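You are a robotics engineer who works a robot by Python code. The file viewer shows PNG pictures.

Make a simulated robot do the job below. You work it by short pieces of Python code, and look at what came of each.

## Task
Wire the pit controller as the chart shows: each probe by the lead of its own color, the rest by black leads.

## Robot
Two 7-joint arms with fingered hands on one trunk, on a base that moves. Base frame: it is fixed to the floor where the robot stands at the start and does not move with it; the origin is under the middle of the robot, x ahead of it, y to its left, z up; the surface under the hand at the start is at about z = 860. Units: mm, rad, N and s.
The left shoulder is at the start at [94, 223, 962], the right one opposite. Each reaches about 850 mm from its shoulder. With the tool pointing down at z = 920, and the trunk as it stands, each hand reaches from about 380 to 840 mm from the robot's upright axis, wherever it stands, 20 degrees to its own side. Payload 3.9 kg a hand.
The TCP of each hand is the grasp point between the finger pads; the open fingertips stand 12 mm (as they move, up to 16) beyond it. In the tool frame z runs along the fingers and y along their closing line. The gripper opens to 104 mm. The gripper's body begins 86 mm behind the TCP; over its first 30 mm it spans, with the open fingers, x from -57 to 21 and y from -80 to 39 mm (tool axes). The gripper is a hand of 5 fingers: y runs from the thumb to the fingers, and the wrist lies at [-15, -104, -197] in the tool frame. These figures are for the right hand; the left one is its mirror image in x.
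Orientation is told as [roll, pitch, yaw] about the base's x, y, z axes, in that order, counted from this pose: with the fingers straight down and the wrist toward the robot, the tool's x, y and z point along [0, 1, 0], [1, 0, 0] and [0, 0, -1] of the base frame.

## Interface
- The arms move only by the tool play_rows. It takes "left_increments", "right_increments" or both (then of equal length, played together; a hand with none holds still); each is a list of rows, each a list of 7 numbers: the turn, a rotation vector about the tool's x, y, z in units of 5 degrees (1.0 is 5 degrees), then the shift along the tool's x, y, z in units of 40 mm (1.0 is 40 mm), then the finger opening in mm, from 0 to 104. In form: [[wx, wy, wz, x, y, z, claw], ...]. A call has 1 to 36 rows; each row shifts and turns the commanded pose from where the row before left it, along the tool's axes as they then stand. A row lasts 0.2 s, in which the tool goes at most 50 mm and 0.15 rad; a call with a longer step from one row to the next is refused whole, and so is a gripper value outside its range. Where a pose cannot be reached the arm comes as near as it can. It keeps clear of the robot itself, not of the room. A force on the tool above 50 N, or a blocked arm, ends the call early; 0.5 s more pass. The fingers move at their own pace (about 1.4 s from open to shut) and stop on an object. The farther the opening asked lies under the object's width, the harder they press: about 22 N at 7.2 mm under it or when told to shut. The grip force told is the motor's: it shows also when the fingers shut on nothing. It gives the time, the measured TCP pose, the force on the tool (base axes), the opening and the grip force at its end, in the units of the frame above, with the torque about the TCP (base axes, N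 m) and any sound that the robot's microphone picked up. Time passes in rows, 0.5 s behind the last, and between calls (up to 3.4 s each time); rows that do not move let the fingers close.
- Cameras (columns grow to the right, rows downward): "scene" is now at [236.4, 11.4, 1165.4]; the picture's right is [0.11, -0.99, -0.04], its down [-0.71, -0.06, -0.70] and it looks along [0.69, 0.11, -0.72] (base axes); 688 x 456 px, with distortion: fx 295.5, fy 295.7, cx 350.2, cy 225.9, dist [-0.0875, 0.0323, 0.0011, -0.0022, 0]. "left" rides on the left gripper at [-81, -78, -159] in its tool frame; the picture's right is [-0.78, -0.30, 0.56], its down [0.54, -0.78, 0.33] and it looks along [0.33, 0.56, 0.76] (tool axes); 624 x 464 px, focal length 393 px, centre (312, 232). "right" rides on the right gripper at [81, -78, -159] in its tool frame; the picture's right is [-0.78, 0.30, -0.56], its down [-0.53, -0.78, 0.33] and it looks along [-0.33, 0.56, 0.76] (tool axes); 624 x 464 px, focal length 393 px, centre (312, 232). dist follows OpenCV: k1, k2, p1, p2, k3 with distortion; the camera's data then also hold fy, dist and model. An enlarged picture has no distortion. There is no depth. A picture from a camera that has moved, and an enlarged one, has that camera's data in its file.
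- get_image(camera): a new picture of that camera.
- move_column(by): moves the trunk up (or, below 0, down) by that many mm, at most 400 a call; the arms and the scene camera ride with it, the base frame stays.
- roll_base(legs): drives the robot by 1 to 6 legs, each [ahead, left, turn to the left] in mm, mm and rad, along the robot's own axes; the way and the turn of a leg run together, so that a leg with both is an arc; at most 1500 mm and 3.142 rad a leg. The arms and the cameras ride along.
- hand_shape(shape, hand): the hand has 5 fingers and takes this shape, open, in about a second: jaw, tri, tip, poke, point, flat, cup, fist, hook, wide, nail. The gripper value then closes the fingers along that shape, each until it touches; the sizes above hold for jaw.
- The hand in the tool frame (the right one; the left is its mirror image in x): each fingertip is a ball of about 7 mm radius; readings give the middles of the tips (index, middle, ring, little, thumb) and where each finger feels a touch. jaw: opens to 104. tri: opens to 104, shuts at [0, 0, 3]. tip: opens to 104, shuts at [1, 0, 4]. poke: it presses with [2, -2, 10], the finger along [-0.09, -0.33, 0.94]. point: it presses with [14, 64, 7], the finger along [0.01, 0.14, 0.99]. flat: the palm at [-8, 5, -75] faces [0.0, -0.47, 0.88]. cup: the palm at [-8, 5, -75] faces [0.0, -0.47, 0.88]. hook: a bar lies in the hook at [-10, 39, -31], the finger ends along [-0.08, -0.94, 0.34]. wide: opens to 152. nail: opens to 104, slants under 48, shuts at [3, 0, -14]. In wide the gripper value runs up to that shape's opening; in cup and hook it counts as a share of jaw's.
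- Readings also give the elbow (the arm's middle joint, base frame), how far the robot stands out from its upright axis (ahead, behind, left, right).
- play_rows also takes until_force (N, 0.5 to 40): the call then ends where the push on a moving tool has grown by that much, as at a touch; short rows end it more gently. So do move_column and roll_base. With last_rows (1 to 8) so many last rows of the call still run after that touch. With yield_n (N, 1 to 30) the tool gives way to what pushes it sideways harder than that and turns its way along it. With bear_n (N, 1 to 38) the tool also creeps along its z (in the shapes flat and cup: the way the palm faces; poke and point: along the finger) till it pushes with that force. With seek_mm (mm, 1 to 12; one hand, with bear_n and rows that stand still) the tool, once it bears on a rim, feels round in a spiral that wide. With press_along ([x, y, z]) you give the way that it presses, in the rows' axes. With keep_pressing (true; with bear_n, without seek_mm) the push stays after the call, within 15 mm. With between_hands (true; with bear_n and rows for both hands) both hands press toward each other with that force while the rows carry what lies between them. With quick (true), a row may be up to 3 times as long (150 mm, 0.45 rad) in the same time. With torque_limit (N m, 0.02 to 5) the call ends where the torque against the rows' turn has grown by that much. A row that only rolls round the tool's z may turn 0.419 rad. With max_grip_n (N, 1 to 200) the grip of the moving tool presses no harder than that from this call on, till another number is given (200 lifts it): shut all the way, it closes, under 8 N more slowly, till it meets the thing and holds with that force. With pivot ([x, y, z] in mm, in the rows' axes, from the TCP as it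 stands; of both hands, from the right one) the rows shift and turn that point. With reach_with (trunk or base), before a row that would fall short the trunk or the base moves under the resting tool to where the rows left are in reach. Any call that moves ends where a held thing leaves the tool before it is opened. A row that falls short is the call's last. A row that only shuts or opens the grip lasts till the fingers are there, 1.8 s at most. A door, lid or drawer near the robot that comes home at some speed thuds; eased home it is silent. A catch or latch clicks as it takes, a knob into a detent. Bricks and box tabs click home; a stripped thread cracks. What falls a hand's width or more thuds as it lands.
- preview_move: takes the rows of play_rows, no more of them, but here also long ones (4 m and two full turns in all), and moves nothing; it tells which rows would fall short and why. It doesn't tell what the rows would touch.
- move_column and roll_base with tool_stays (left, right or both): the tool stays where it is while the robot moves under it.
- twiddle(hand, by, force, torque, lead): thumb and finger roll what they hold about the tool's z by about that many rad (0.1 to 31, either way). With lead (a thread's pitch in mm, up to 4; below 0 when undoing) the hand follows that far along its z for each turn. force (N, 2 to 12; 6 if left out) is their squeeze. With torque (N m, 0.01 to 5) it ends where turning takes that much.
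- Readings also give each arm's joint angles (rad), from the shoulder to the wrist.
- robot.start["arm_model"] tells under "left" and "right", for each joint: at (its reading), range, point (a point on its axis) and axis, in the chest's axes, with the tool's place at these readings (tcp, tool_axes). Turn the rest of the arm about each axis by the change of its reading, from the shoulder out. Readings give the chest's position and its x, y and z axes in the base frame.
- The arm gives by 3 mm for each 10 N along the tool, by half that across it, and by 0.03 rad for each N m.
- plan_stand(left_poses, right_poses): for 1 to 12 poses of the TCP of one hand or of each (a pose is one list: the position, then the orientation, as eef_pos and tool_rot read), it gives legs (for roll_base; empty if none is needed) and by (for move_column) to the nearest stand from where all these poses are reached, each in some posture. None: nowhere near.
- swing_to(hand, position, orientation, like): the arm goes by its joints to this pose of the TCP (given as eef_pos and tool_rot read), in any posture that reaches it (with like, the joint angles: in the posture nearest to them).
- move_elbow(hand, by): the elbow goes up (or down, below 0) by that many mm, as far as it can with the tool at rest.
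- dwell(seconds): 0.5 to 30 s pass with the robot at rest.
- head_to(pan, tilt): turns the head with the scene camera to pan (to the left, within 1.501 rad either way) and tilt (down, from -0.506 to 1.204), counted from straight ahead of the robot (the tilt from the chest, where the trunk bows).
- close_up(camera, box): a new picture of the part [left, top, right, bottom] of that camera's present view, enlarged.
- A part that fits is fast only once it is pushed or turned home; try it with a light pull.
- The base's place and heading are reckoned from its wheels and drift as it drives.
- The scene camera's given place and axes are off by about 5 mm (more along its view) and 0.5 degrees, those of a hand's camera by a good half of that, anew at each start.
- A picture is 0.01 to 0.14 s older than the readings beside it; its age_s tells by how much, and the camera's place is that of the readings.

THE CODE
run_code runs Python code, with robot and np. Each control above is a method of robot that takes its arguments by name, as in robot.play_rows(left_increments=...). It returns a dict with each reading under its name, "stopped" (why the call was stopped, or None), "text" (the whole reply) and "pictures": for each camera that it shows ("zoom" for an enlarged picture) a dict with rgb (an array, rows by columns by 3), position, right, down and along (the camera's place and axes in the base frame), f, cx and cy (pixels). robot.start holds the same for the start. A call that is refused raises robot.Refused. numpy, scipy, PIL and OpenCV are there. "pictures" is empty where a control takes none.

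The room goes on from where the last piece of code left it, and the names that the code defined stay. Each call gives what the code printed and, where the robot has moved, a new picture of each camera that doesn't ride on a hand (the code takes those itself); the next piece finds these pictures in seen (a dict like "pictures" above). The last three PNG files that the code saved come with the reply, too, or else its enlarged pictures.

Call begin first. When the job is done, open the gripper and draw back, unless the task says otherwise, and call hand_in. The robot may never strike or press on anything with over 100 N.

Request:
begin()

```text
The code runs in /workdir/runs/start0.
time_s: 0.0
left_eef_pos: [421.7, 213.7, 1216.5]
left_tool_rot: [0.0, 0.001, 0.0]
left_ft_force: [-0.1, 0.1, -0.1]
left_ft_torque: [-0.01, 0.01, 0.0]
left_gripper_width: 103.2
left_grasp_force: 0.1
left_shape: jaw
left_fingertips: [[-6.1, 57.8, 2.6], [10.6, 59.3, 3.3], [28.1, 60.9, -1.0], [43.1, 57.8, -18.8], [0.4, -58.7, 2.8]]
left_joint angles: [2.869, 0.679, -1.379, 1.421, 1.801, -2.011, 0.82]
left_elbow: [236.0, 414.9, 1190.1]
right_eef_pos: [451.2, -200.2, 1208.1]
right_tool_rot: [0.001, 0.003, 0.0]
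right_ft_force: [0.4, 0.4, 0.2]
right_ft_torque: [-0.01, 0.01, 0.0]
right_gripper_width: 103.3
right_grasp_force: 0.1
right_shape: jaw
right_fingertips: [[6.2, 58.6, 3.7], [-11.2, 58.4, 3.8], [-28.1, 59.5, 0.3], [-42.4, 57.8, -19.4], [0.2, -59.2, 2.8]]
right_joint angles: [2.763, 0.628, -1.3, 1.384, -1.438, 2.011, -2.328]
right_elbow: [261.2, -399.4, 1180.9]
trunk travel left (down, up): [-100.0, 291.0]
robot x, y, heading: [0.6, -0.8, 0.001]
stands out: [528.0, 446.0, 487.0, 475.0]
chest position: [58.0, 0.3, 972.0]
chest axes: [[0.9548, 0.0, -0.2973], [0.0, 1.0, -0.0001], [0.2973, 0.0001, 0.9548]]
head pan, tilt: [0.12, 0.499]
at 0 s; pictures: scene
```

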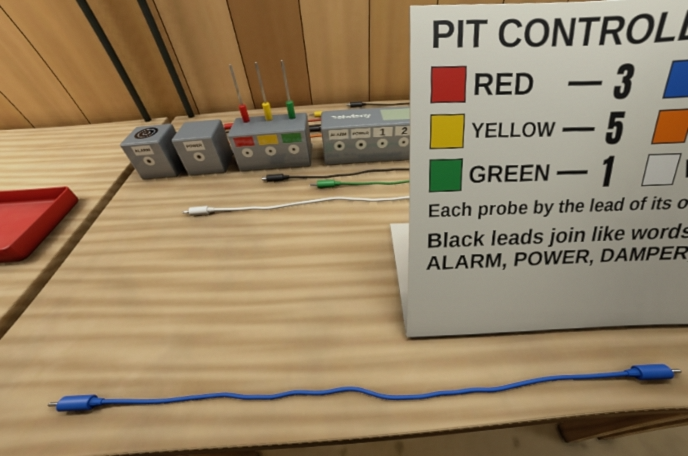

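```python
import numpy as np, cv2
from PIL import Image
print(robot.start.keys())
print(robot.start['arm_model'])
def save(p,name):
    Image.fromarray(p['rgb']).save(name)
r=robot.get_image(camera='left'); save(r['pictures']['left'],'l.png'); print(r['text'])
r=robot.get_image(camera='right'); save(r['pictures']['right'],'r.png'); print(r['text'])
print({k:v for k,v in r['pictures']['right'].items() if k!='rgb'})
print({k:v for k,v in robot.start['pictures']['scene'].items() if k!='rgb'})
r=robot.head_to(pan=-0.45,tilt=0.45); print(r['text'])
```

```text
dict_keys(['stopped', 'text', 'time_s', 'left_eef_pos', 'left_tool_rot', 'left_ft_force', 'left_ft_torque', 'left_gripper_width', 'left_grasp_force', 'left_shape', 'left_fingertips', 'left_joint angles', 'left_elbow', 'right_eef_pos', 'right_tool_rot', 'right_ft_force', 'right_ft_torque', 'right_gripper_width', 'right_grasp_force', 'right_shape', 'right_fingertips', 'right_joint angles', 'right_elbow', 'trunk travel left (down, up)', 'robot x, y, heading', 'stands out', 'chest position', 'chest axes', 'head pan, tilt', 'pictures', 'arm_model'])
{'left': {'at': [2.86845, 0.67823, -1.37881, 1.42087, 1.8017, -2.01149, 0.82118], 'range': [[-1.15192, 2.96706], [-0.40143, 2.56563], [-2.56563, 2.56563], [0.03491, 2.51327], [-2.86234, 2.86234], [-2.00713, 2.00713], [-3.00197, 3.00197]], 'point': [[37.9, 153.5, 0.2], [37.9, 223.0, 0.2], [58.4, 284.6, 74.0], [105.9, 413.2, 258.9], [111.3, 363.8, 344.3], [113.8, 227.6, 498.4], [158.5, 227.6, 466.3]], 'axis': [[0.0, -1.0, -0.0001], [-0.9635, 0.0, 0.2678], [-0.2085, -0.6273, -0.7503], [0.9778, -0.1486, -0.1476], [-0.0125, 0.6622, -0.7492], [-0.4272, -0.681, -0.5948], [-0.8124, 0.0003, 0.5831]], 'slides': [False, False, False, False, False, False, False], 'tcp': [272.3, 212.6, 341.2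], 'tool_axes': [[0.0006, 1.0, 0.0003], [0.9546, -0.0006, 0.2979], [0.2979, 0.0001, -0.9546]]}, 'right': {'at': [2.76216, 0.62779, -1.29992, 1.38387, -1.43867, 2.01149, -2.32844], 'range': [[-1.15192, 2.96706], [-0.40143, 2.56563], [-2.56563, 2.56563], [0.03491, 2.51327], [-2.86234, 2.86234], [-2.00713, 2.00713], [-3.00197, 3.00197]], 'point': [[38.0, -153.6, 0.2], [38.0, -223.1, 0.2], [67.3, -280.9, 74.1], [134.9, -400.0, 259.1], [142.4, -350.8, 344.5], [145.7, -215.7, 499.5], [190.4, -215.7, 467.4]], 'axis': [[0.0, -1.0, -0.0001], [0.9296, 0.0001, -0.3686], [0.2983, -0.5874, 0.7523], [-0.9536, -0.2166, 0.2091], [0.016, 0.6571, 0.7536], [-0.4236, 0.6872, -0.5902], [0.8124, -0.0001, -0.5831]], 'slides': [False, False, False, False, False, False, False], 'tcp': [304.2, -200.7, 342.3], 'tool_axes': [[0.0001, 1.0, 0.0], [0.9546, -0.0001, 0.2979], [0.2979, -0.0001, -0.9546]]}}
taken
taken
{'position': array([ 374.8, -119.3, 1365.4]), 'right': array([ 0.2982, -0.7756,  0.5563]), 'down': array([-0.777 , -0.5357, -0.3303]), 'along': array([ 0.5543, -0.3338, -0.7624]), 'f': 392.7, 'cx': 312.0, 'cy': 232.0, 'age_s': 0.044}
{'position': array([ 236.4,   11.4, 1165.4]), 'right': array([ 0.1145, -0.9928, -0.0356]), 'down': array([-0.7146, -0.0574, -0.6972]), 'along': array([ 0.6901,  0.1052, -0.716 ]), 'f': 295.5, 'cx': 350.2, 'cy': 225.9, 'fy': 295.7, 'dist': array([-0.0875,  0.0323,  0.0011, -0.0022,  0.    ]), 'model': 'radial', 'age_s': 0.031}
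time_s: 1.4
left_eef_pos: [422.0, 213.6, 1216.4]
left_tool_rot: [0.0, 0.001, 0.0]
left_ft_force: [-0.4, 0.2, -0.2]
left_ft_torque: [0.03, 0.02, 0.01]
left_gripper_width: 103.2
left_grasp_force: 0.0
left_shape: jaw
left_fingertips: [[-6.1, 57.8, 2.6], [10.6, 59.3, 3.3], [28.1, 60.9, -1.0], [43.1, 57.8, -18.8], [0.4, -58.7, 2.8]]
left_joint angles: [2.868, 0.677, -1.379, 1.419, 1.801, -2.012, 0.82]
left_elbow: [236.0, 414.9, 1190.1]
right_eef_pos: [451.5, -200.2, 1208.0]
right_tool_rot: [0.001, 0.003, 0.0]
right_ft_force: [0.4, 0.2, 0.0]
right_ft_torque: [-0.04, 0.0, 0.01]
right_gripper_width: 103.3
right_grasp_force: 0.1
right_shape: jaw
right_fingertips: [[6.2, 58.6, 3.7], [-11.2, 58.4, 3.8], [-28.1, 59.5, 0.3], [-42.4, 57.8, -19.4], [0.2, -59.2, 2.8]]
right_joint angles: [2.761, 0.627, -1.3, 1.382, -1.438, 2.012, -2.33]
right_elbow: [264.1, -400.2, 1181.5]
trunk travel left (down, up): [-100.0, 291.0]
robot x, y, heading: [0.6, -0.8, 0.001]
stands out: [529.0, 446.0, 486.0, 475.0]
chest position: [58.0, 0.3, 972.0]
chest axes: [[0.9548, 0.0, -0.2973], [0.0, 1.0, -0.0001], [0.2973, 0.0001, 0.9548]]
head pan, tilt: [-0.449, 0.452]
at 1 s; pictures: scene, l.png, r.png
```

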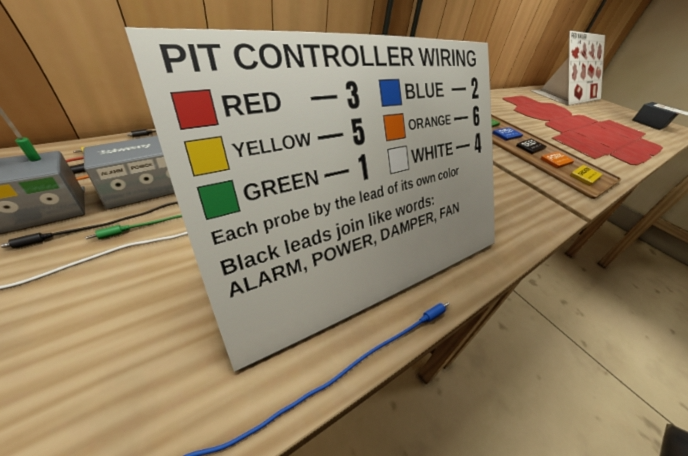

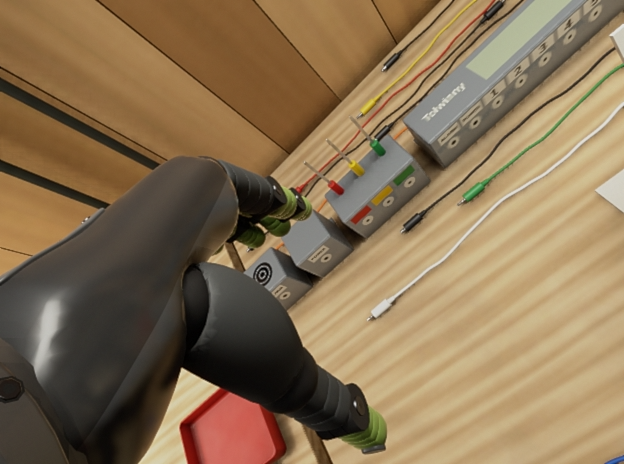

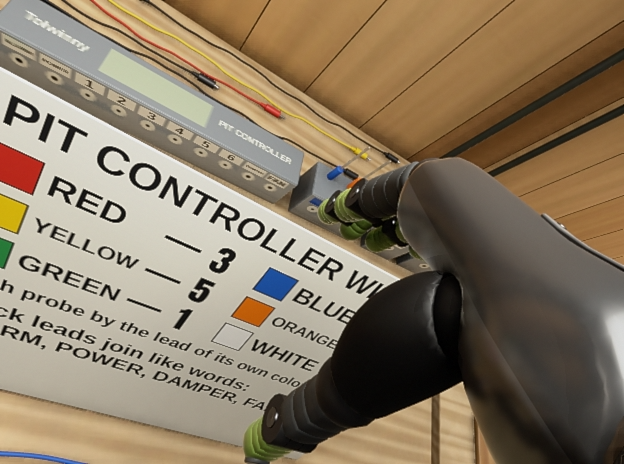

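```python
r=robot.move_column(by=285); print(r['text'])
r=robot.head_to(pan=0,tilt=0.75); print(r['text'])
r=robot.get_image(camera='left'); save(r['pictures']['left'],'l.png')
r=robot.get_image(camera='right'); save(r['pictures']['right'],'r.png')
```

```text
time_s: 5.5
left_eef_pos: [420.7, 213.3, 1500.1]
left_tool_rot: [-0.003, -0.002, 0.001]
left_ft_force: [0.1, 0.3, -1.0]
left_ft_torque: [-0.02, -0.01, 0.02]
left_gripper_width: 103.2
left_grasp_force: 0.0
left_shape: jaw
left_fingertips: [[-6.1, 57.8, 2.6], [10.6, 59.3, 3.3], [28.1, 60.9, -1.0], [43.1, 57.8, -18.8], [0.4, -58.7, 2.8]]
left_joint angles: [2.302, 0.59, -1.176, 1.29, 1.517, -2.011, 0.703]
left_elbow: [216.5, 391.1, 1465.7]
right_eef_pos: [453.2, -199.3, 1493.2]
right_tool_rot: [0.002, 0.003, 0.002]
right_ft_force: [0.3, -0.1, -0.4]
right_ft_torque: [0.02, 0.03, 0.01]
right_gripper_width: 103.9
right_grasp_force: 0.1
right_shape: jaw
right_fingertips: [[6.2, 58.6, 3.7], [-11.2, 58.4, 3.8], [-28.1, 59.5, 0.3], [-42.4, 57.8, -19.4], [0.2, -59.2, 2.8]]
right_joint angles: [2.297, 0.546, -1.253, 1.22, -1.63, 1.93, -2.468]
right_elbow: [221.0, -378.6, 1465.3]
trunk travel left (down, up): [-385.0, 6.0]
robot x, y, heading: [0.6, -0.8, 0.001]
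stands out: [528.0, 308.0, 468.0, 453.0]
chest position: [-27.6, 0.1, 1267.3]
chest axes: [[1.0, 0.0, -0.0018], [0.0, 1.0, -0.0001], [0.0018, 0.0001, 1.0]]
head pan, tilt: [-0.449, 0.452]
time_s: 6.8
left_eef_pos: [422.3, 213.1, 1501.6]
left_tool_rot: [-0.003, -0.002, 0.001]
left_ft_force: [0.6, 0.1, 0.9]
left_ft_torque: [0.0, 0.02, -0.02]
left_gripper_width: 103.2
left_grasp_force: 0.1
left_shape: jaw
left_fingertips: [[-6.1, 57.8, 2.6], [10.6, 59.3, 3.3], [28.1, 60.9, -1.0], [43.1, 57.8, -18.8], [0.4, -58.7, 2.8]]
left_joint angles: [2.302, 0.588, -1.178, 1.288, 1.515, -2.011, 0.702]
left_elbow: [216.5, 391.1, 1465.7]
right_eef_pos: [452.8, -199.6, 1492.0]
right_tool_rot: [0.002, 0.003, 0.002]
right_ft_force: [-0.3, 0.3, 0.0]
right_ft_torque: [0.04, -0.06, 0.01]
right_gripper_width: 103.9
right_grasp_force: 0.0
right_shape: jaw
right_fingertips: [[6.2, 58.6, 3.7], [-11.2, 58.4, 3.8], [-28.1, 59.5, 0.3], [-42.4, 57.8, -19.4], [0.2, -59.2, 2.8]]
right_joint angles: [2.297, 0.545, -1.253, 1.216, -1.63, 1.929, -2.47]
right_elbow: [221.0, -378.6, 1465.3]
trunk travel left (down, up): [-385.0, 6.0]
robot x, y, heading: [0.6, -0.8, 0.001]
stands out: [529.0, 308.0, 467.0, 453.0]
chest position: [-27.5, 0.1, 1267.4]
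chest axes: [[1.0, 0.0, -0.0019], [0.0, 1.0, 0.0], [0.0019, 0.0, 1.0]]
head pan, tilt: [0.0, 0.75]
at 7 s; pictures: scene, l.png, r.png
```

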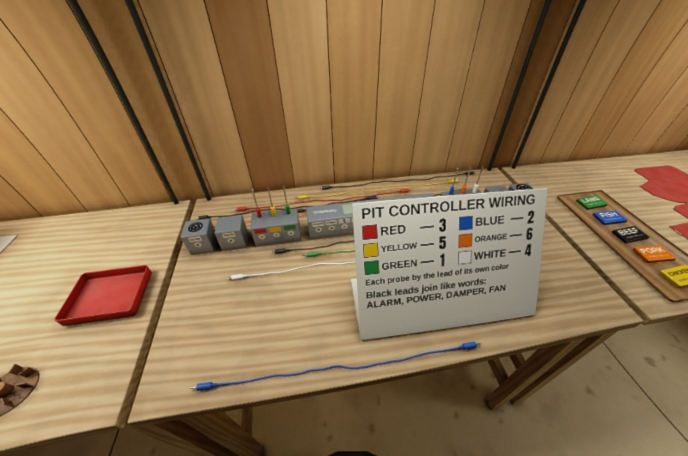

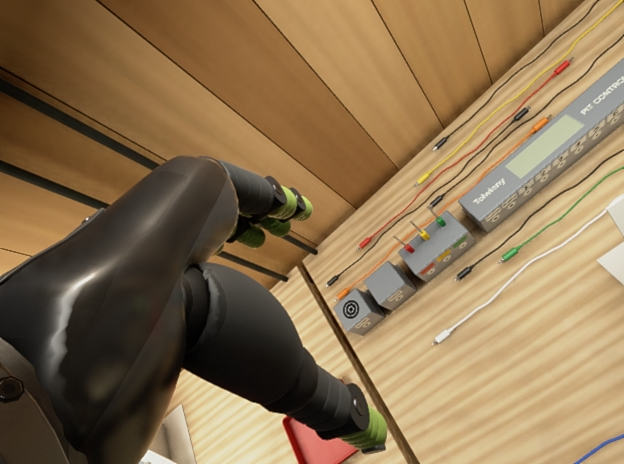

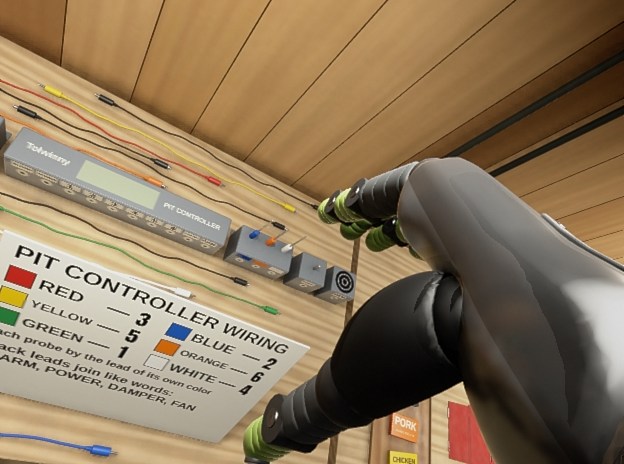

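```python
from scipy.spatial.transform import Rotation as Rot
import time, pickle
np.set_printoptions(precision=2,suppress=True,linewidth=160)
def proj(p,P):
    P=np.asarray(P,float); d=P-p['position']
    z=d@p['along']; x=(d@p['right'])/z; y=(d@p['down'])/z
    if 'dist' in p and p['dist'] is not None:
        k1,k2,p1,p2,k3=p['dist']; r2=x*x+y*y
        f=1+k1*r2+k2*r2*r2+k3*r2**3
        x,y=x*f+2*p1*x*y+p2*(r2+2*x*x), y*f+p1*(r2+2*y*y)+2*p2*x*y
    u=p['f']*x+p['cx']; v=p.get('fy',p['f'])*y+p['cy']
    u=np.where(z>0,u,-1e4)
    return np.stack([u,v],-1)
def ray(p,uv):
    x=(uv[0]-p['cx'])/p['f']; y=(uv[1]-p['cy'])/p.get('fy',p['f'])
    if 'dist' in p and p['dist'] is not None:
        x,y=cv2.undistortPoints(np.array([[[x,y]]],float),np.eye(3),np.array(p['dist'],float))[0,0]
    d=p['along']+x*p['right']+y*p['down']
    return d/np.linalg.norm(d)
def onz(p,uv,z):
    d=ray(p,uv); return p['position']+d*(z-p['position'][2])/d[2]
def onplane(p,uv,P0,n):
    d=ray(p,uv); n=np.asarray(n,float); return p['position']+d*((np.asarray(P0)-p['position'])@n)/(d@n)
def tri(obs):
    A=np.zeros((3,3));b=np.zeros(3)
    for p,uv in obs:
        d=ray(p,uv); M=np.eye(3)-np.outer(d,d); A+=M; b+=M@p['position']
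    X=np.linalg.solve(A,b)
    res=[np.linalg.norm(np.cross(ray(p,uv),X-p['position'])) for p,uv in obs]
    return X,np.array(res)
def ortho(p,xr,yr,z,s=1.0,grid=50):
    xs=np.arange(xr[1],xr[0],-1/s); ys=np.arange(yr[1],yr[0],-1/s)
    X,Y=np.meshgrid(xs,ys,indexing='ij')
    P=np.stack([X,Y,np.full_like(X,z)],-1)
    uv=proj(p,P).astype(np.float32)
    im=cv2.remap(p['rgb'],uv[...,0],uv[...,1],cv2.INTER_CUBIC)
    im=np.ascontiguousarray(im)
    if grid:
        ov=im.copy()
        for x in range(int(np.ceil(xr[0]/grid)*grid),int(xr[1]),grid):
            r=int((xr[1]-x)*s); cv2.line(ov,(0,r),(im.shape[1],r),(0,255,255),1); cv2.putText(im,str(x),(2,r-2),0,0.4,(0,0,255),1);cv2.putText(ov,str(x),(2,r-2),0,0.4,(0,0,255),1)
        for y in range(int(np.ceil(yr[0]/grid)*grid),int(yr[1]),grid):
            c=int((yr[1]-y)*s); cv2.line(ov,(c,0),(c,im.shape[0]),(0,255,255),1); cv2.putText(im,str(y),(c+2,12),0,0.4,(0,0,255),1);cv2.putText(ov,str(y),(c+2,12),0,0.4,(0,0,255),1)
        im=cv2.addWeighted(im,0.7,ov,0.3,0)
    return im
def sv(im,name): Image.fromarray(im).save(name)
def img(c): return robot.get_image(camera=c)['pictures'][c]
def zoom(c,box): return robot.close_up(camera=c,box=[int(b) for b in box])['pictures']['zoom']
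L0=img('left');R0=img('right');S0=img('scene')
sv(ortho(L0,(250,1000),(-650,550),860),'ol.png')
sv(ortho(R0,(250,1000),(-650,550),860),'or.png')
sv(ortho(S0,(250,1000),(-650,550),860),'os.png')
z=zoom('scene',[170,150,370,290]); print(z['rgb'].shape,{k:v for k,v in z.items() if k!='rgb'})
```

```text
(452, 688, 3) {'position': array([  77.6,    0.1, 1482.1]), 'right': array([ 0., -1.,  0.]), 'down': array([-0.68, -0.  , -0.73]), 'along': array([ 0.73,  0.  , -0.68]), 'f': 926.4, 'cx': 603.7, 'cy': 246.0, 'age_s': 0.027}
at 7 s; pictures: ol.png, or.png, os.png
```

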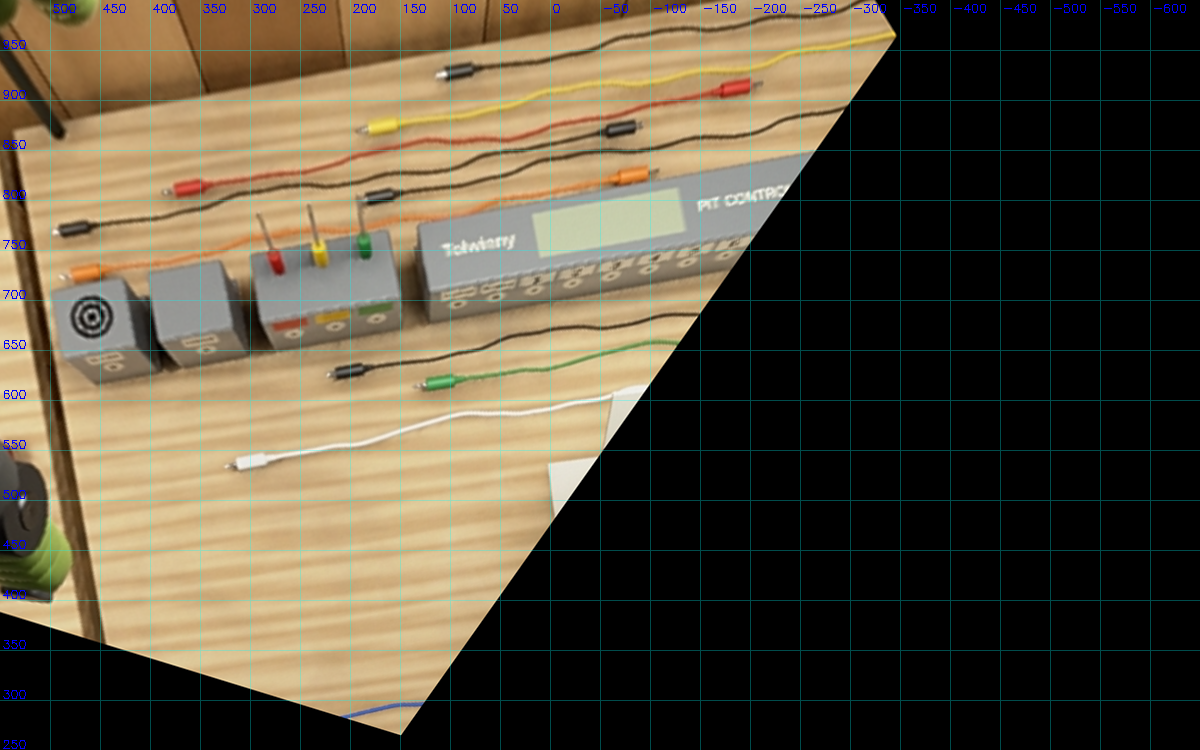

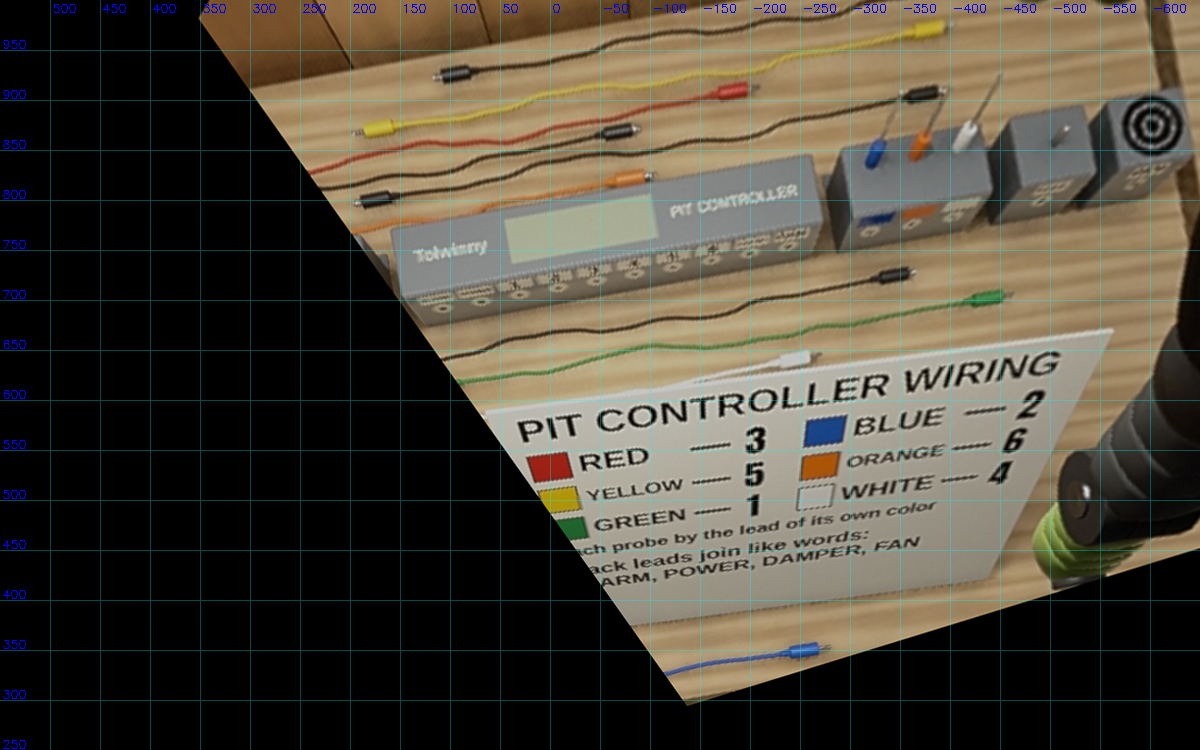

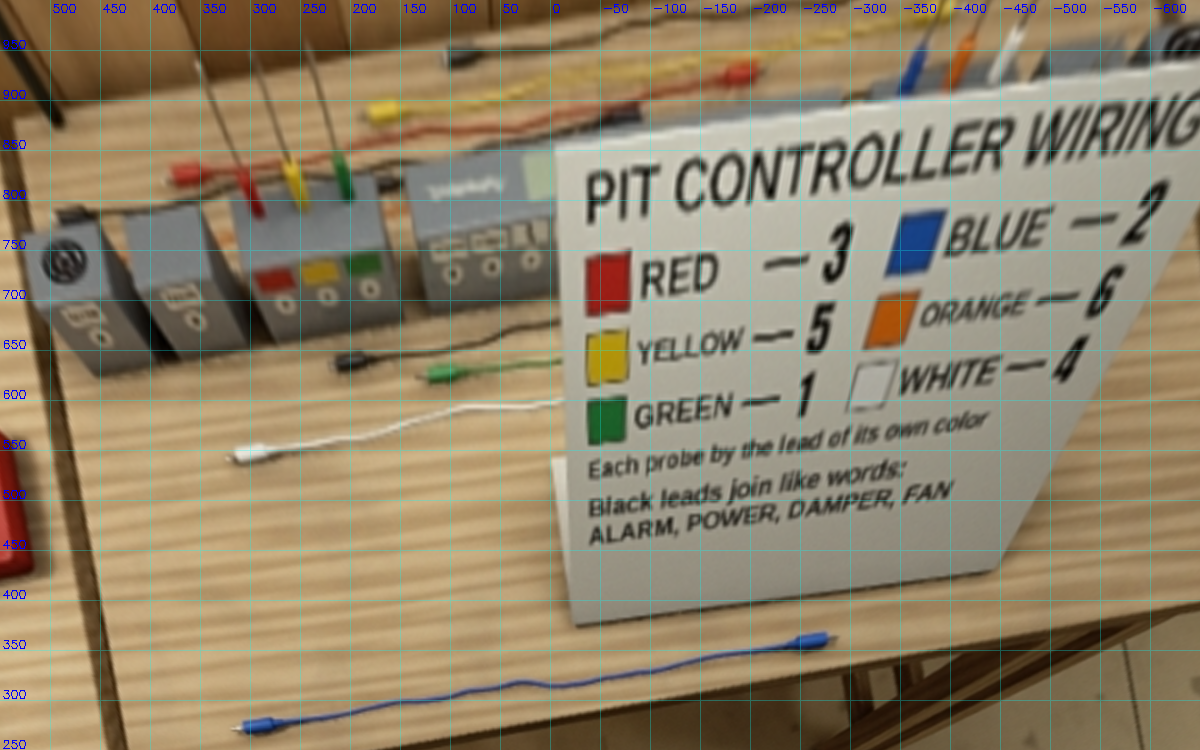

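```python
for sh in ['tip','nail','tri']:
    r=robot.hand_shape(shape=sh,hand='left'); print(sh,r['left_fingertips'],r['left_gripper_width'])
    r=robot.play_rows(left_increments=[[0,0,0,0,0,0,30]]); print(sh,r['left_fingertips'],r['left_gripper_width'])
    r=robot.play_rows(left_increments=[[0,0,0,0,0,0,12]]); print(sh,r['left_fingertips'],r['left_gripper_width'])
    save(img('left'),'l_%s.png'%sh)
a=np.hstack([np.array(Image.open('l_%s.png'%s)) for s in ['tip','nail','tri']]); sv(a,'shapes.png')
save(zoom('scene',[175,190,305,276]),'z1.png')
save(zoom('scene',[215,225,355,300]),'z2.png')
```

```text
tip [[0.2, 58.4, 1.8], [8.7, -3.2, -45.8], [24.5, -7.0, -52.5], [37.1, -10.1, -55.6], [0.4, -58.7, 2.8]] 97.8
tip [[-0.2, 22.2, 3.9], [9.5, -4.8, -48.5], [25.2, -6.9, -55.3], [37.5, -9.0, -61.9], [-0.9, -23.0, 3.4]] 30.4
tip [[-0.3, 12.3, 4.0], [8.8, -3.1, -47.3], [25.2, -6.9, -55.3], [35.5, -8.3, -62.1], [0.1, -13.7, 2.8]] 10.1
nail [[-0.7, 56.8, 3.7], [8.8, -3.1, -47.3], [25.2, -6.9, -55.3], [35.5, -8.3, -62.1], [0.0, -56.8, 2.6]] 101.8
nail [[-0.9, 21.8, -13.0], [8.8, -3.1, -47.3], [25.2, -6.9, -55.3], [35.5, -8.3, -62.1], [-1.6, -22.6, -15.6]] 30.7
nail [[-2.9, 11.7, -13.6], [8.8, -3.1, -47.3], [25.2, -6.9, -55.3], [36.6, -7.4, -61.8], [-3.1, -12.2, -16.4]] 12.3
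tri [[-7.2, 54.1, 3.5], [9.0, 53.3, 4.7], [25.2, -6.9, -55.3], [35.8, -7.4, -61.7], [-0.8, -56.7, 2.6]] 95.8
tri [[-8.7, 21.2, 4.0], [8.7, 22.6, 3.7], [24.3, -6.6, -56.0], [35.8, -7.4, -61.7], [0.5, -23.0, 2.9]] 29.2
tri [[-9.3, 12.4, 4.0], [9.0, 13.1, 3.7], [25.2, -7.3, -55.3], [35.8, -7.4, -61.7], [0.4, -15.4, 3.3]] 11.7
at 20 s; pictures: scene, shapes.png, z1.png, z2.png
```

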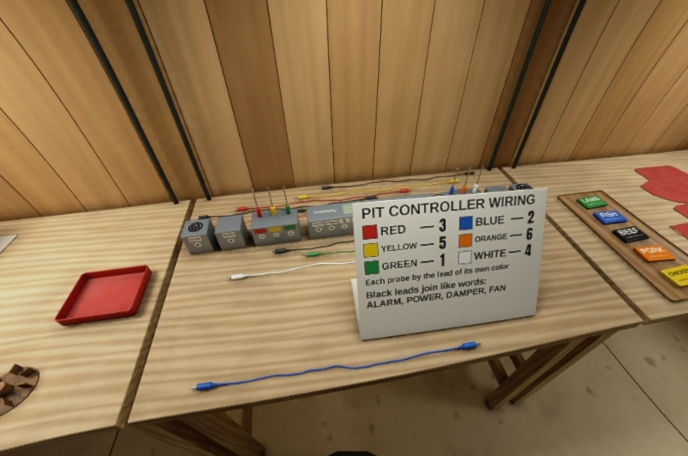

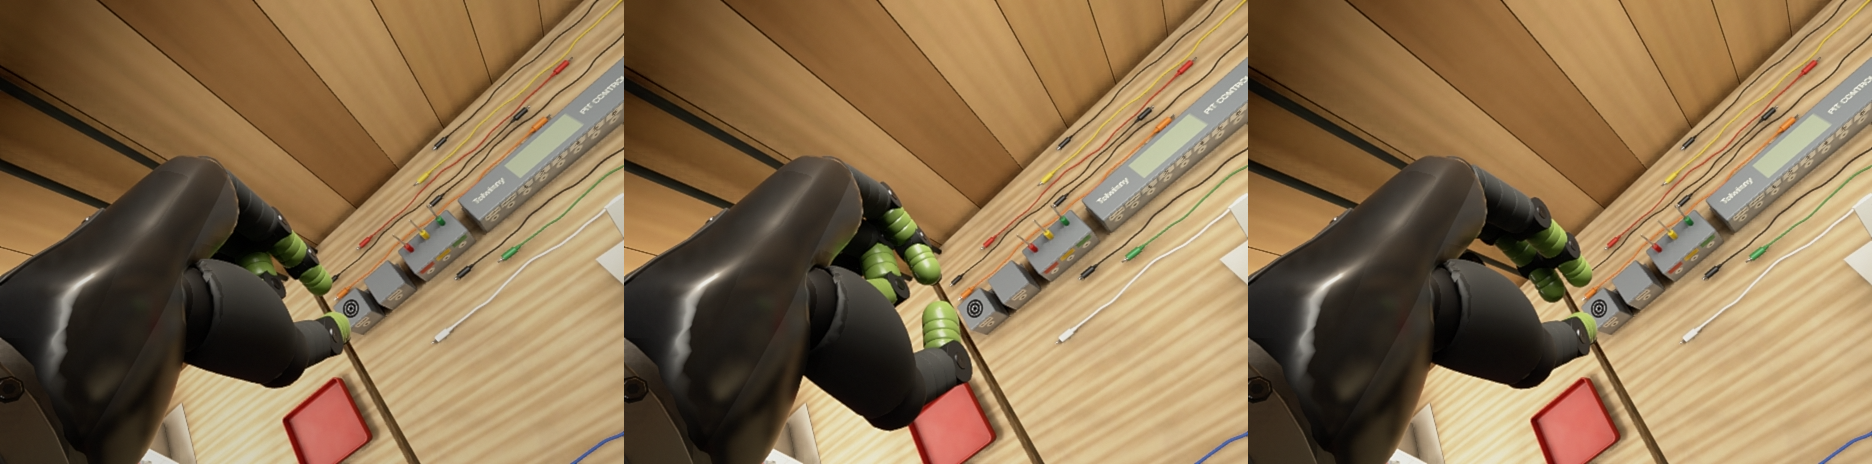

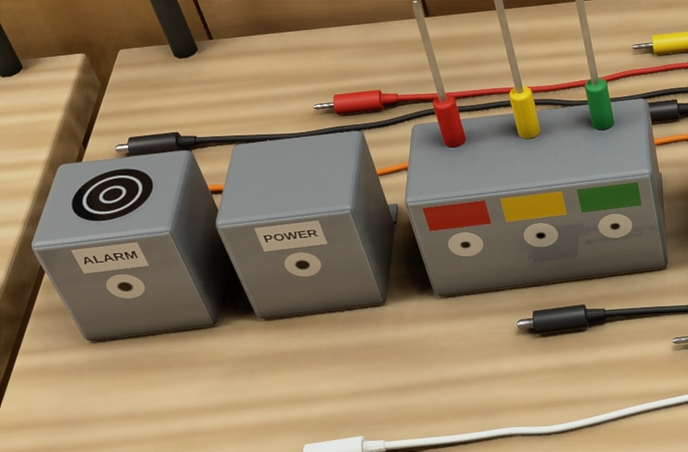

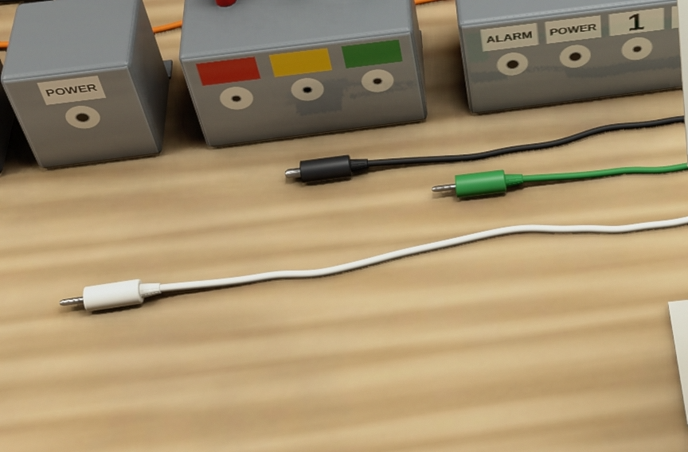

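```python
S1=img('scene');L1=img('left');R1=img('right')
zl=zoom('left',[330,200,490,320]); save(zl,'z1.png')
zr=zoom('right',[0,110,240,290]); save(zr,'z2.png')
zr2=zoom('right',[200,190,380,325]); save(zr2,'z3.png')
Sst=robot.start['pictures']['scene']
print('chart TL',tri([(S1,(353,203)),(Sst,(411,6)),(R1,(3,231))]))
print('chart TR',tri([(S1,(548,187)),(R1,(309,348))]))
print('chart BL',tri([(S1,(360,340)),(Sst,(408,338))]))
print('chart BR',tri([(S1,(536,315)),(R1,(220,441))]))
print('foot',tri([(S1,(351,280)),(Sst,(391,224)),(L1,(596,260))]))
```

```text
chart TL (array([ 514.62,   -1.98, 1128.66]), array([3.84, 2.68, 4.21]))
chart TR (array([ 564.17, -409.  , 1137.5 ]), array([2.5, 2.5]))
chart BL (array([355.55, -19.89, 897.73]), array([0.9, 0.9]))
chart BR (array([ 425.11, -439.57,  867.88]), array([1.65, 1.65]))
foot (array([535.18,  -0.76, 862.95]), array([1.13, 1.52, 2.44]))
at 20 s; pictures: z1.png, z2.png, z3.png
```

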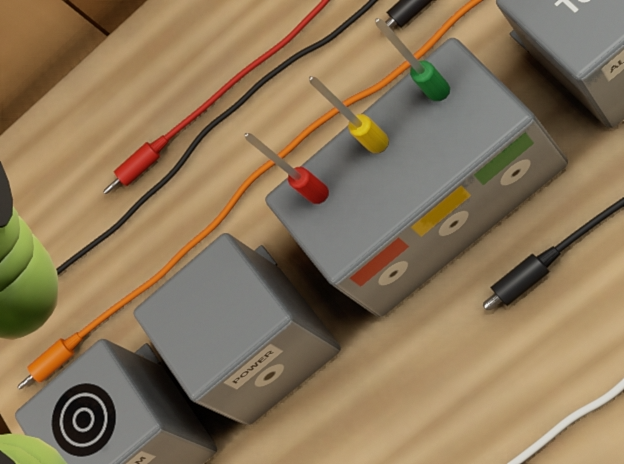

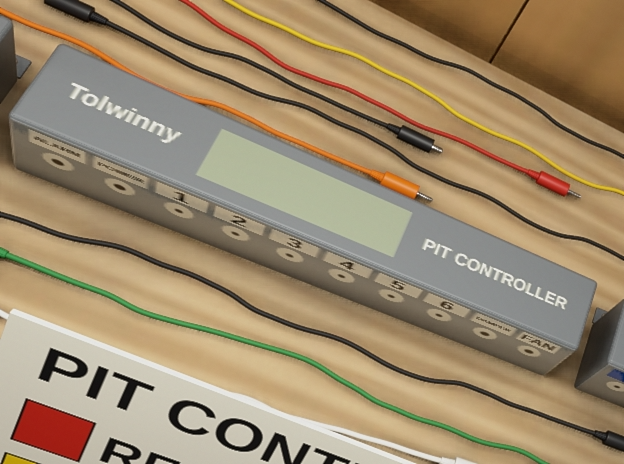

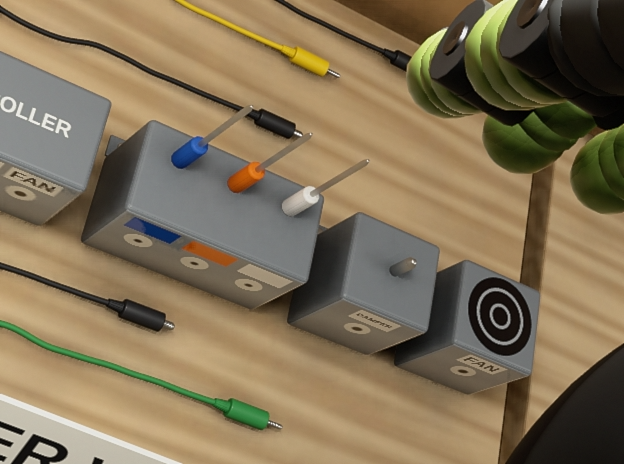

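```python
R0m=np.array([[0,1,0],[1,0,0],[0,0,-1.]]).T
def Rrpy(rpy): return Rot.from_euler('xyz',rpy).as_matrix()@R0m
def rpyR(R): return Rot.from_matrix(R@R0m.T).as_euler('xyz')
r=robot.head_to(pan=0,tilt=1.2)
Sd=img('scene')
for h,P,yaw in [('right',[790,-300,905],np.pi/2+0.155),('left',[690,0,905],-np.pi/2+0.155),('left',[927,95,866],0.155),('right',[970,-380,866],0.155)]:
    print(h,P,robot.plan_stand(**{h+'_poses':[P+[0,0,yaw]]}))
```

```text
right [790, -300, 905] {'stopped': None, 'text': 'legs: [[300.0, -75.0, 0.0], [0.0, 0.0, 0.262]]\nby: 0.0', 'legs': [[300.0, -75.0, 0.0], [0.0, 0.0, 0.262]], 'by': 0.0, 'pictures': {}}
left [690, 0, 905] {'stopped': None, 'text': 'legs: [[225.0, 0.0, 0.0]]\nby: 0.0', 'legs': [[225.0, 0.0, 0.0]], 'by': 0.0, 'pictures': {}}
left [927, 95, 866] {'stopped': None, 'text': 'legs: [[225.0, -225.0, 0.0], [0.0, 0.0, -0.262]]\nby: -200.0', 'legs': [[225.0, -225.0, 0.0], [0.0, 0.0, -0.262]], 'by': -200.0, 'pictures': {}}
right [970, -380, 866] {'stopped': None, 'text': 'legs: [[300.0, -225.0, 0.0], [0.0, 0.0, 0.524]]\nby: 0.0', 'legs': [[300.0, -225.0, 0.0], [0.0, 0.0, 0.524]], 'by': 0.0, 'pictures': {}}
at 22 s; pictures: scene
```

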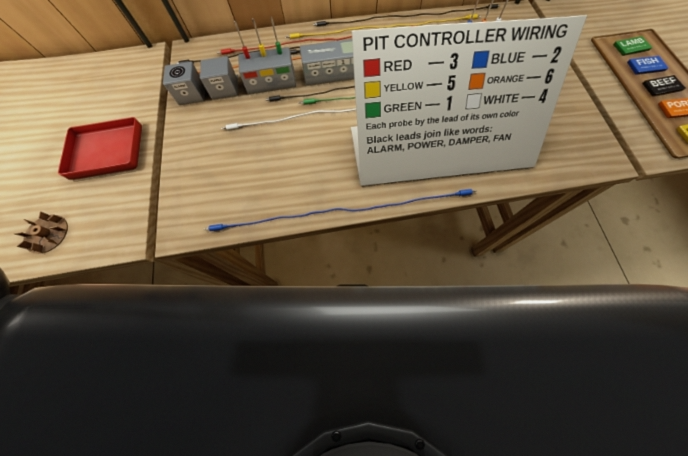

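```python
ST={}
def upd(r):
    for k,v in r.items():
        if k not in('pictures',): ST[k]=v
    return r
upd(r)
def pose(h): return np.array(ST[h+'_eef_pos'],float),Rrpy(ST[h+'_tool_rot'])
OPEN={'left':12,'right':103}
def rows_between(P0,R0,P1,R1,claw,step=40,astep=0.12,n=None):
    P1=np.asarray(P1,float)
    rv=Rot.from_matrix(R0.T@R1).as_rotvec()
    if n is None: n=int(max(1,np.ceil(np.linalg.norm(P1-P0)/step),np.ceil(np.linalg.norm(rv)/astep)))
    rows=[];R=R0.copy();dR=Rot.from_rotvec(rv/n).as_matrix()
    for i in range(n):
        d=R.T@((P1-P0)/n)
        rows.append(list(np.degrees(rv/n)/5)+list(d/40)+[float(claw)])
        R=R@dR
    return rows
def brief(h):
    return '%s pos %s rot %s F %s w %.1f g %.1f elbow %s stop=%s'%(h,np.array(ST[h+'_eef_pos']),np.round(ST[h+'_tool_rot'],3).tolist(),np.array(ST[h+'_ft_force']),ST[h+'_gripper_width'],ST[h+'_grasp_force'],np.array(ST[h+'_elbow']),ST['stopped'])
def extra(r):
    ks=('time_s','left_','right_','trunk travel','robot x','stands out','chest ','head pan')
    return [l for l in r['text'].split('\n') if not l.startswith(ks)]
def play(h,rows,**kw):
    r=upd(robot.play_rows(**{h+'_increments':[[float(x) for x in row] for row in rows]},**kw))
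    e=extra(r)
    if e: print('  >>',e)
    return r
def goto(h,P=None,R=None,claw=None,step=40,astep=0.12,quiet=False,**kw):
    P0,R0=pose(h)
    if P is None:P=P0
    if R is None:R=R0
    if claw is not None: OPEN[h]=claw
    rows=rows_between(P0,R0,P,R,OPEN[h],step,astep)
    for i in range(0,len(rows),36):
        r=play(h,rows[i:i+36],**kw)
        if r['stopped']: break
    if not quiet: print(brief(h))
    return r
def prev(h,P,R):
    P0,R0=pose(h)
    return robot.preview_move(**{h+'_increments':[[float(x) for x in row] for row in rows_between(P0,R0,P,R,OPEN[h],100,0.25)]})['text']
print(prev('right',[400,-300,1400],Rrpy([0,0,2.3])))
print(prev('right',[300,-450,1300],Rrpy([0,0,1.9])))
```

```text
right hand would fall short: row 3, 4, 5, 6, 7, 8, 9, 10 (row 3: joint 6, 7 at its end (1 is at the shoulder); short by 3.0 mm and 0.052 rad; no clear posture reaches the last pose from here; it does with the base 0.0 mm ahead and -100.0 to the left; it does with the tool turned by [-0.192, -0.175, 0.0] rad about the base axes; with reach_with the robot looks for a place from which the rows are in reach)
right fingertips at the last pose, as now bent (base frame): [[355.0, -262.0, 1399.0], [367.0, -250.0, 1398.0], [380.0, -239.0, 1402.0], [392.0, -230.0, 1421.0], [437.0, -345.0, 1400.0]]
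right hand would fall short: row 3, 4, 5, 6, 7, 8 (row 3: joint 6, 7 at its end (1 is at the shoulder); short by 11.0 mm and 0.07 rad; another posture of the arm reaches the last pose; with reach_with the robot looks for a place from which the rows are in reach)
right fingertips at the last pose, as now bent (base frame): [[274.0, -398.0, 1298.0], [290.0, -392.0, 1297.0], [306.0, -386.0, 1301.0], [320.0, -383.0, 1321.0], [317.0, -507.0, 1300.0]]
at 22 s; pictures: scene
```

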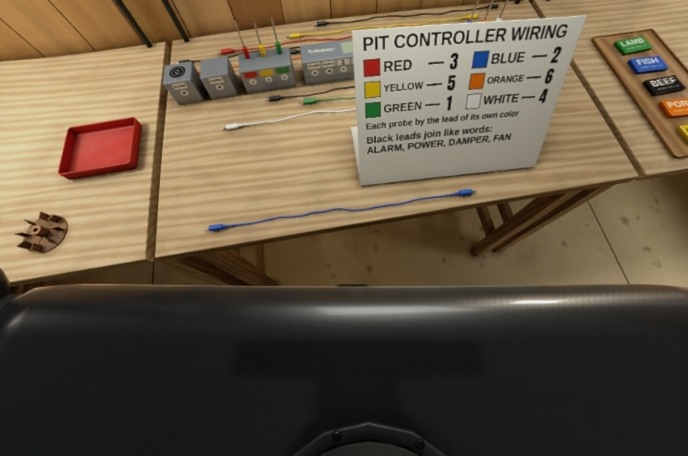

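```python
AM=robot.start['arm_model']
from scipy.optimize import least_squares
def rotm(a,t):
    K=np.array([[0,-a[2],a[1]],[a[2],0,-a[0]],[-a[1],a[0],0]]); return np.eye(3)+np.sin(t)*K+(1-np.cos(t))*K@K
_AM={h:dict(at=np.array(AM[h]['at']),pt=np.array(AM[h]['point']),ax=np.array(AM[h]['axis'])/np.linalg.norm(AM[h]['axis'],axis=1)[:,None],tcp=np.array(AM[h]['tcp']),R=np.array(AM[h]['tool_axes']).T,rng=np.array(AM[h]['range'])) for h in('left','right')}
def fk_chest(h,q):
    m=_AM[h];R=np.eye(3);t=np.zeros(3);pts=[];axs=[]
    for i in range(7):
        pts.append(R@m['pt'][i]+t);axs.append(R@m['ax'][i])
        Ri=rotm(m['ax'][i],q[i]-m['at'][i]); ti=m['pt'][i]-Ri@m['pt'][i]
        t=R@ti+t;R=R@Ri
    return R@m['tcp']+t,R@m['R'],np.array(pts),np.array(axs)
def chest(): return np.array(ST['chest position']),np.array(ST['chest axes']).T
def fk(h,q,C=None):
    c,Rc=C or chest(); p,R,pts,axs=fk_chest(h,q); return Rc@p+c,Rc@R,pts@Rc.T+c
for h in('left','right'):
    p,R,pts=fk(h,ST[h+'_joint angles']); print(h,p,rpyR(R),ST[h+'_eef_pos'],ST[h+'_tool_rot']); print(pts, ST[h+'_elbow'])
    p,R,pts,axs=fk_chest(h,np.zeros(7)); print('zero',p,R,pts,axs)
    print('wrist in tool',_AM[h]['R'].T@(_AM[h]['pt'][5]-_AM[h]['tcp']), _AM[h]['R'].T@_AM[h]['ax'][6])
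```

```text
left [ 418.    213.21 1502.83] [-0. -0.  0.] [420.4, 212.8, 1502.8] [-0.003, -0.002, 0.001]
[[  10.4   153.6  1267.51]
 [  10.4   223.1  1267.51]
 [  70.99  277.72 1322.34]
 [ 214.78  389.99 1462.7 ]
 [ 253.83  348.54 1543.45]
 [ 313.01  228.72 1699.8 ]
 [ 346.23  228.61 1655.92]] [215.6, 390.9, 1463.7]
zero [   4.43  207.86 -850.34] [[ 0.   0.8 -0.6]
 [ 1.  -0.   0. ]
 [-0.  -0.6 -0.8]] [[  37.9   153.5     0.2 ]
 [  37.9   223.      0.21]
 [  38.11  222.93  -98.08]
 [  58.53  222.88 -327.35]
 [  38.74  222.87 -424.15]
 [  39.24  222.83 -629.83]
 [  39.34  222.83 -684.86]] [[ 0. -1. -0.]
 [ 1.  0.  0.]
 [-0. -0.  1.]
 [-0. -1.  0.]
 [-0.  0.  1.]
 [-0. -1.  0.]
 [-0.  0.  1.]]
wrist in tool [  14.95 -104.48 -197.28] [-0.  -0.6 -0.8]
right [ 451.3  -200.33 1493.05] [ 0. -0.  0.] [452.7, -199.5, 1492.2] [0.002, 0.003, 0.002]
[[  10.5  -153.5  1267.54]
 [  10.5  -223.   1267.55]
 [  73.31 -274.02 1323.34]
 [ 223.13 -376.64 1464.77]
 [ 270.03 -335.67 1541.52]
 [ 346.7  -216.07 1690.21]
 [ 379.84 -215.88 1646.28]] [222.4, -375.9, 1466.7]
zero [   4.51 -208.02 -850.35] [[ 0.   0.8 -0.6]
 [ 1.   0.   0. ]
 [ 0.  -0.6 -0.8]] [[  38.   -153.6     0.2 ]
 [  38.   -223.1     0.19]
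 [  38.2  -223.17  -98.1 ]
 [  58.65 -223.14 -327.36]
 [  38.91 -223.16 -424.21]
 [  39.33 -223.08 -629.85]
 [  39.45 -223.08 -684.89]] [[ 0. -1. -0.]
 [-1.  0. -0.]
 [ 0.  0. -1.]
 [ 0. -1. -0.]
 [ 0.  0. -1.]
 [ 0. -1. -0.]
 [ 0.  0. -1.]]
wrist in tool [ -15.02 -104.47 -197.28] [-0.   0.6  0.8]
at 22 s; pictures: none, as the robot has not moved
```

```python
Z={}
for h in('left','right'):
    p,R,pts,axs=fk_chest(h,np.zeros(7)); Z[h]=dict(tcp=p,R=R,S=pts[1],E=pts[3],W=pts[5],wt=R.T@(pts[5]-p))
def ik_all(h,P,R,C=None,nsw=48):
    c,Rc=C or chest(); z=Z[h]; s=1 if h=='left' else -1
    Pc=Rc.T@(np.asarray(P,float)-c);Rt=Rc.T@R
    W=Pc+Rt@z['wt']; d=W-z['S']; D=np.linalg.norm(d)
    u=z['E']-z['S']; f=z['W']-z['E']
    qs=np.linspace(0.13,2.513,300); ds=np.array([np.linalg.norm(u+rotm([0,-1,0],q)@f) for q in qs]) if 'ds' not in z else z['ds']; z['ds']=ds
    if D>ds.max() or D<ds.min(): return []
    q4=np.interp(-D,-ds,qs); R4=rotm([0,-1,0],q4); w0=u+R4@f
    Ra=Rot.align_vectors([d/D],[w0/np.linalg.norm(w0)])[0].as_matrix()
    sw=np.linspace(0,2*np.pi,nsw,endpoint=False)
    Ru=Rot.from_rotvec(np.outer(sw,d/D)).as_matrix()@Ra
    e=Rot.from_matrix(Ru).as_euler('YXZ')
    Rw=np.transpose(Ru@R4,(0,2,1))@(Rt@z['R'].T)
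    w=Rot.from_matrix(Rw).as_euler('ZYZ')
    out=[];rng=_AM[h]['rng']
    wrap=lambda a:(a+np.pi)%(2*np.pi)-np.pi
    for i in range(nsw):
        for a in ([e[i,0],e[i,1],e[i,2]],[e[i,0]+np.pi,np.pi-e[i,1],e[i,2]+np.pi]):
            for b in ([w[i,0],w[i,1],w[i,2]],[w[i,0]+np.pi,-w[i,1],w[i,2]+np.pi]):
                q=wrap(np.array([-a[0],s*a[1],s*a[2],q4,s*b[0],-b[1],s*b[2]]))
                m=min((q-rng[:,0]).min(),(rng[:,1]-q).min())
                if m>-0.01: out.append(dict(q=q,m=m,E=Rc@(z['S']+Ru[i]@u)+c,W=Rc@W+c,S=Rc@z['S']+c))
    return out
import warnings; warnings.filterwarnings('ignore')
for h in('left','right'):
    P,R=pose(h); so=ik_all(h,P,R); print(len(so)); b=min(so,key=lambda o:np.linalg.norm(o['q']-ST[h+'_joint angles'])); print(b, fk(h,b['q'])[0])
for P,yaw in [([380,330,1300],-1.9),([300,400,1250],-1.9),([300,300,1250],-2.2)]:
    print(P,yaw,prev('left',P,Rrpy([0,0,yaw])))
```

```text
28
{'q': array([ 2.36,  0.6 , -1.27,  1.28,  1.58, -1.97,  0.7 ]), 'm': np.float64(0.04001517163215307), 'E': array([ 205.25,  392.47, 1470.18]), 'W': array([ 315.51,  228.25, 1699.83]), 'S': array([  10.4 ,  223.1 , 1267.52])} [ 419.65  213.87 1503.37]
26
{'q': array([ 2.29,  0.54, -1.24,  1.21, -1.64,  1.94, -2.47]), 'm': np.float64(0.0697491463406994), 'E': array([ 225.46, -374.85, 1463.63]), 'W': array([ 348.84, -215.1 , 1689.75]), 'S': array([  10.5 , -223.  , 1267.54])} [ 452.05 -200.7  1492.71]
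[380, 330, 1300] -1.9 every row is in reach
left fingertips at the last pose, as now bent (base frame): [[367.0, 321.0, 1296.0], [384.0, 315.0, 1296.0], [405.0, 329.0, 1355.0], [416.0, 326.0, 1362.0], [384.0, 344.0, 1297.0]]
[300, 400, 1250] -1.9 every row is in reach
left fingertips at the last pose, as now bent (base frame): [[287.0, 391.0, 1246.0], [304.0, 385.0, 1246.0], [325.0, 399.0, 1305.0], [336.0, 396.0, 1312.0], [304.0, 414.0, 1247.0]]
[300, 300, 1250] -2.2 every row is in reach
left fingertips at the last pose, as now bent (base frame): [[284.0, 296.0, 1246.0], [299.0, 285.0, 1246.0], [324.0, 292.0, 1305.0], [333.0, 286.0, 1312.0], [308.0, 312.0, 1247.0]]
at 22 s; pictures: scene
```

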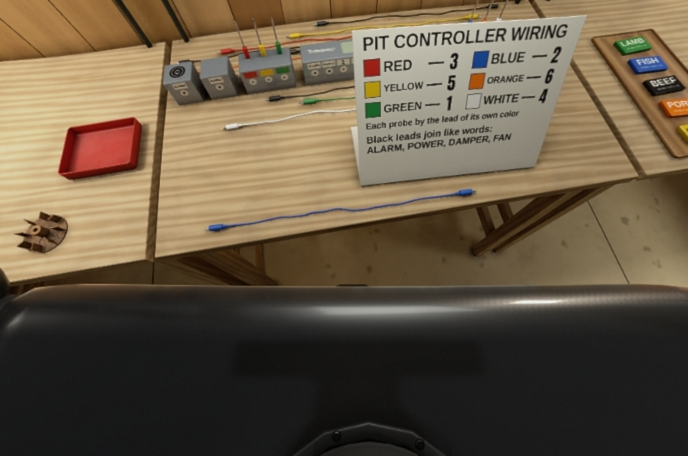

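```python
goto('left',[300,300,1200],Rrpy([0,0,-2.2]))
La=img('left'); save(La,'l.png')
goto('left',[400,300,1150],Rrpy([0,0,-1.2]))
Lb=img('left'); save(Lb,'l2.png')
r=upd(robot.head_to(pan=0.5,tilt=0.6))
```

```text
>> ["left joints allow a turn about the tool's z of: [1.745, -2.443]"]
left pos [ 298.9  301.3 1199.4] rot [-0.005, 0.0, -2.202] F [-0.4  0.2 -0.2] w 11.2 g 0.0 elbow [ 140.8  522.6 1276.9] stop=None
  >> ["left joints allow a turn about the tool's z of: [2.443, -3.491]"]
left pos [ 401.4  301.3 1150.4] rot [-0.001, -0.006, -1.2] F [-0.1 -0.7  0. ] w 11.2 g 0.0 elbow [ 114.4  535.5 1262.5] stop=None
at 30 s; pictures: scene, l.png, l2.png
```

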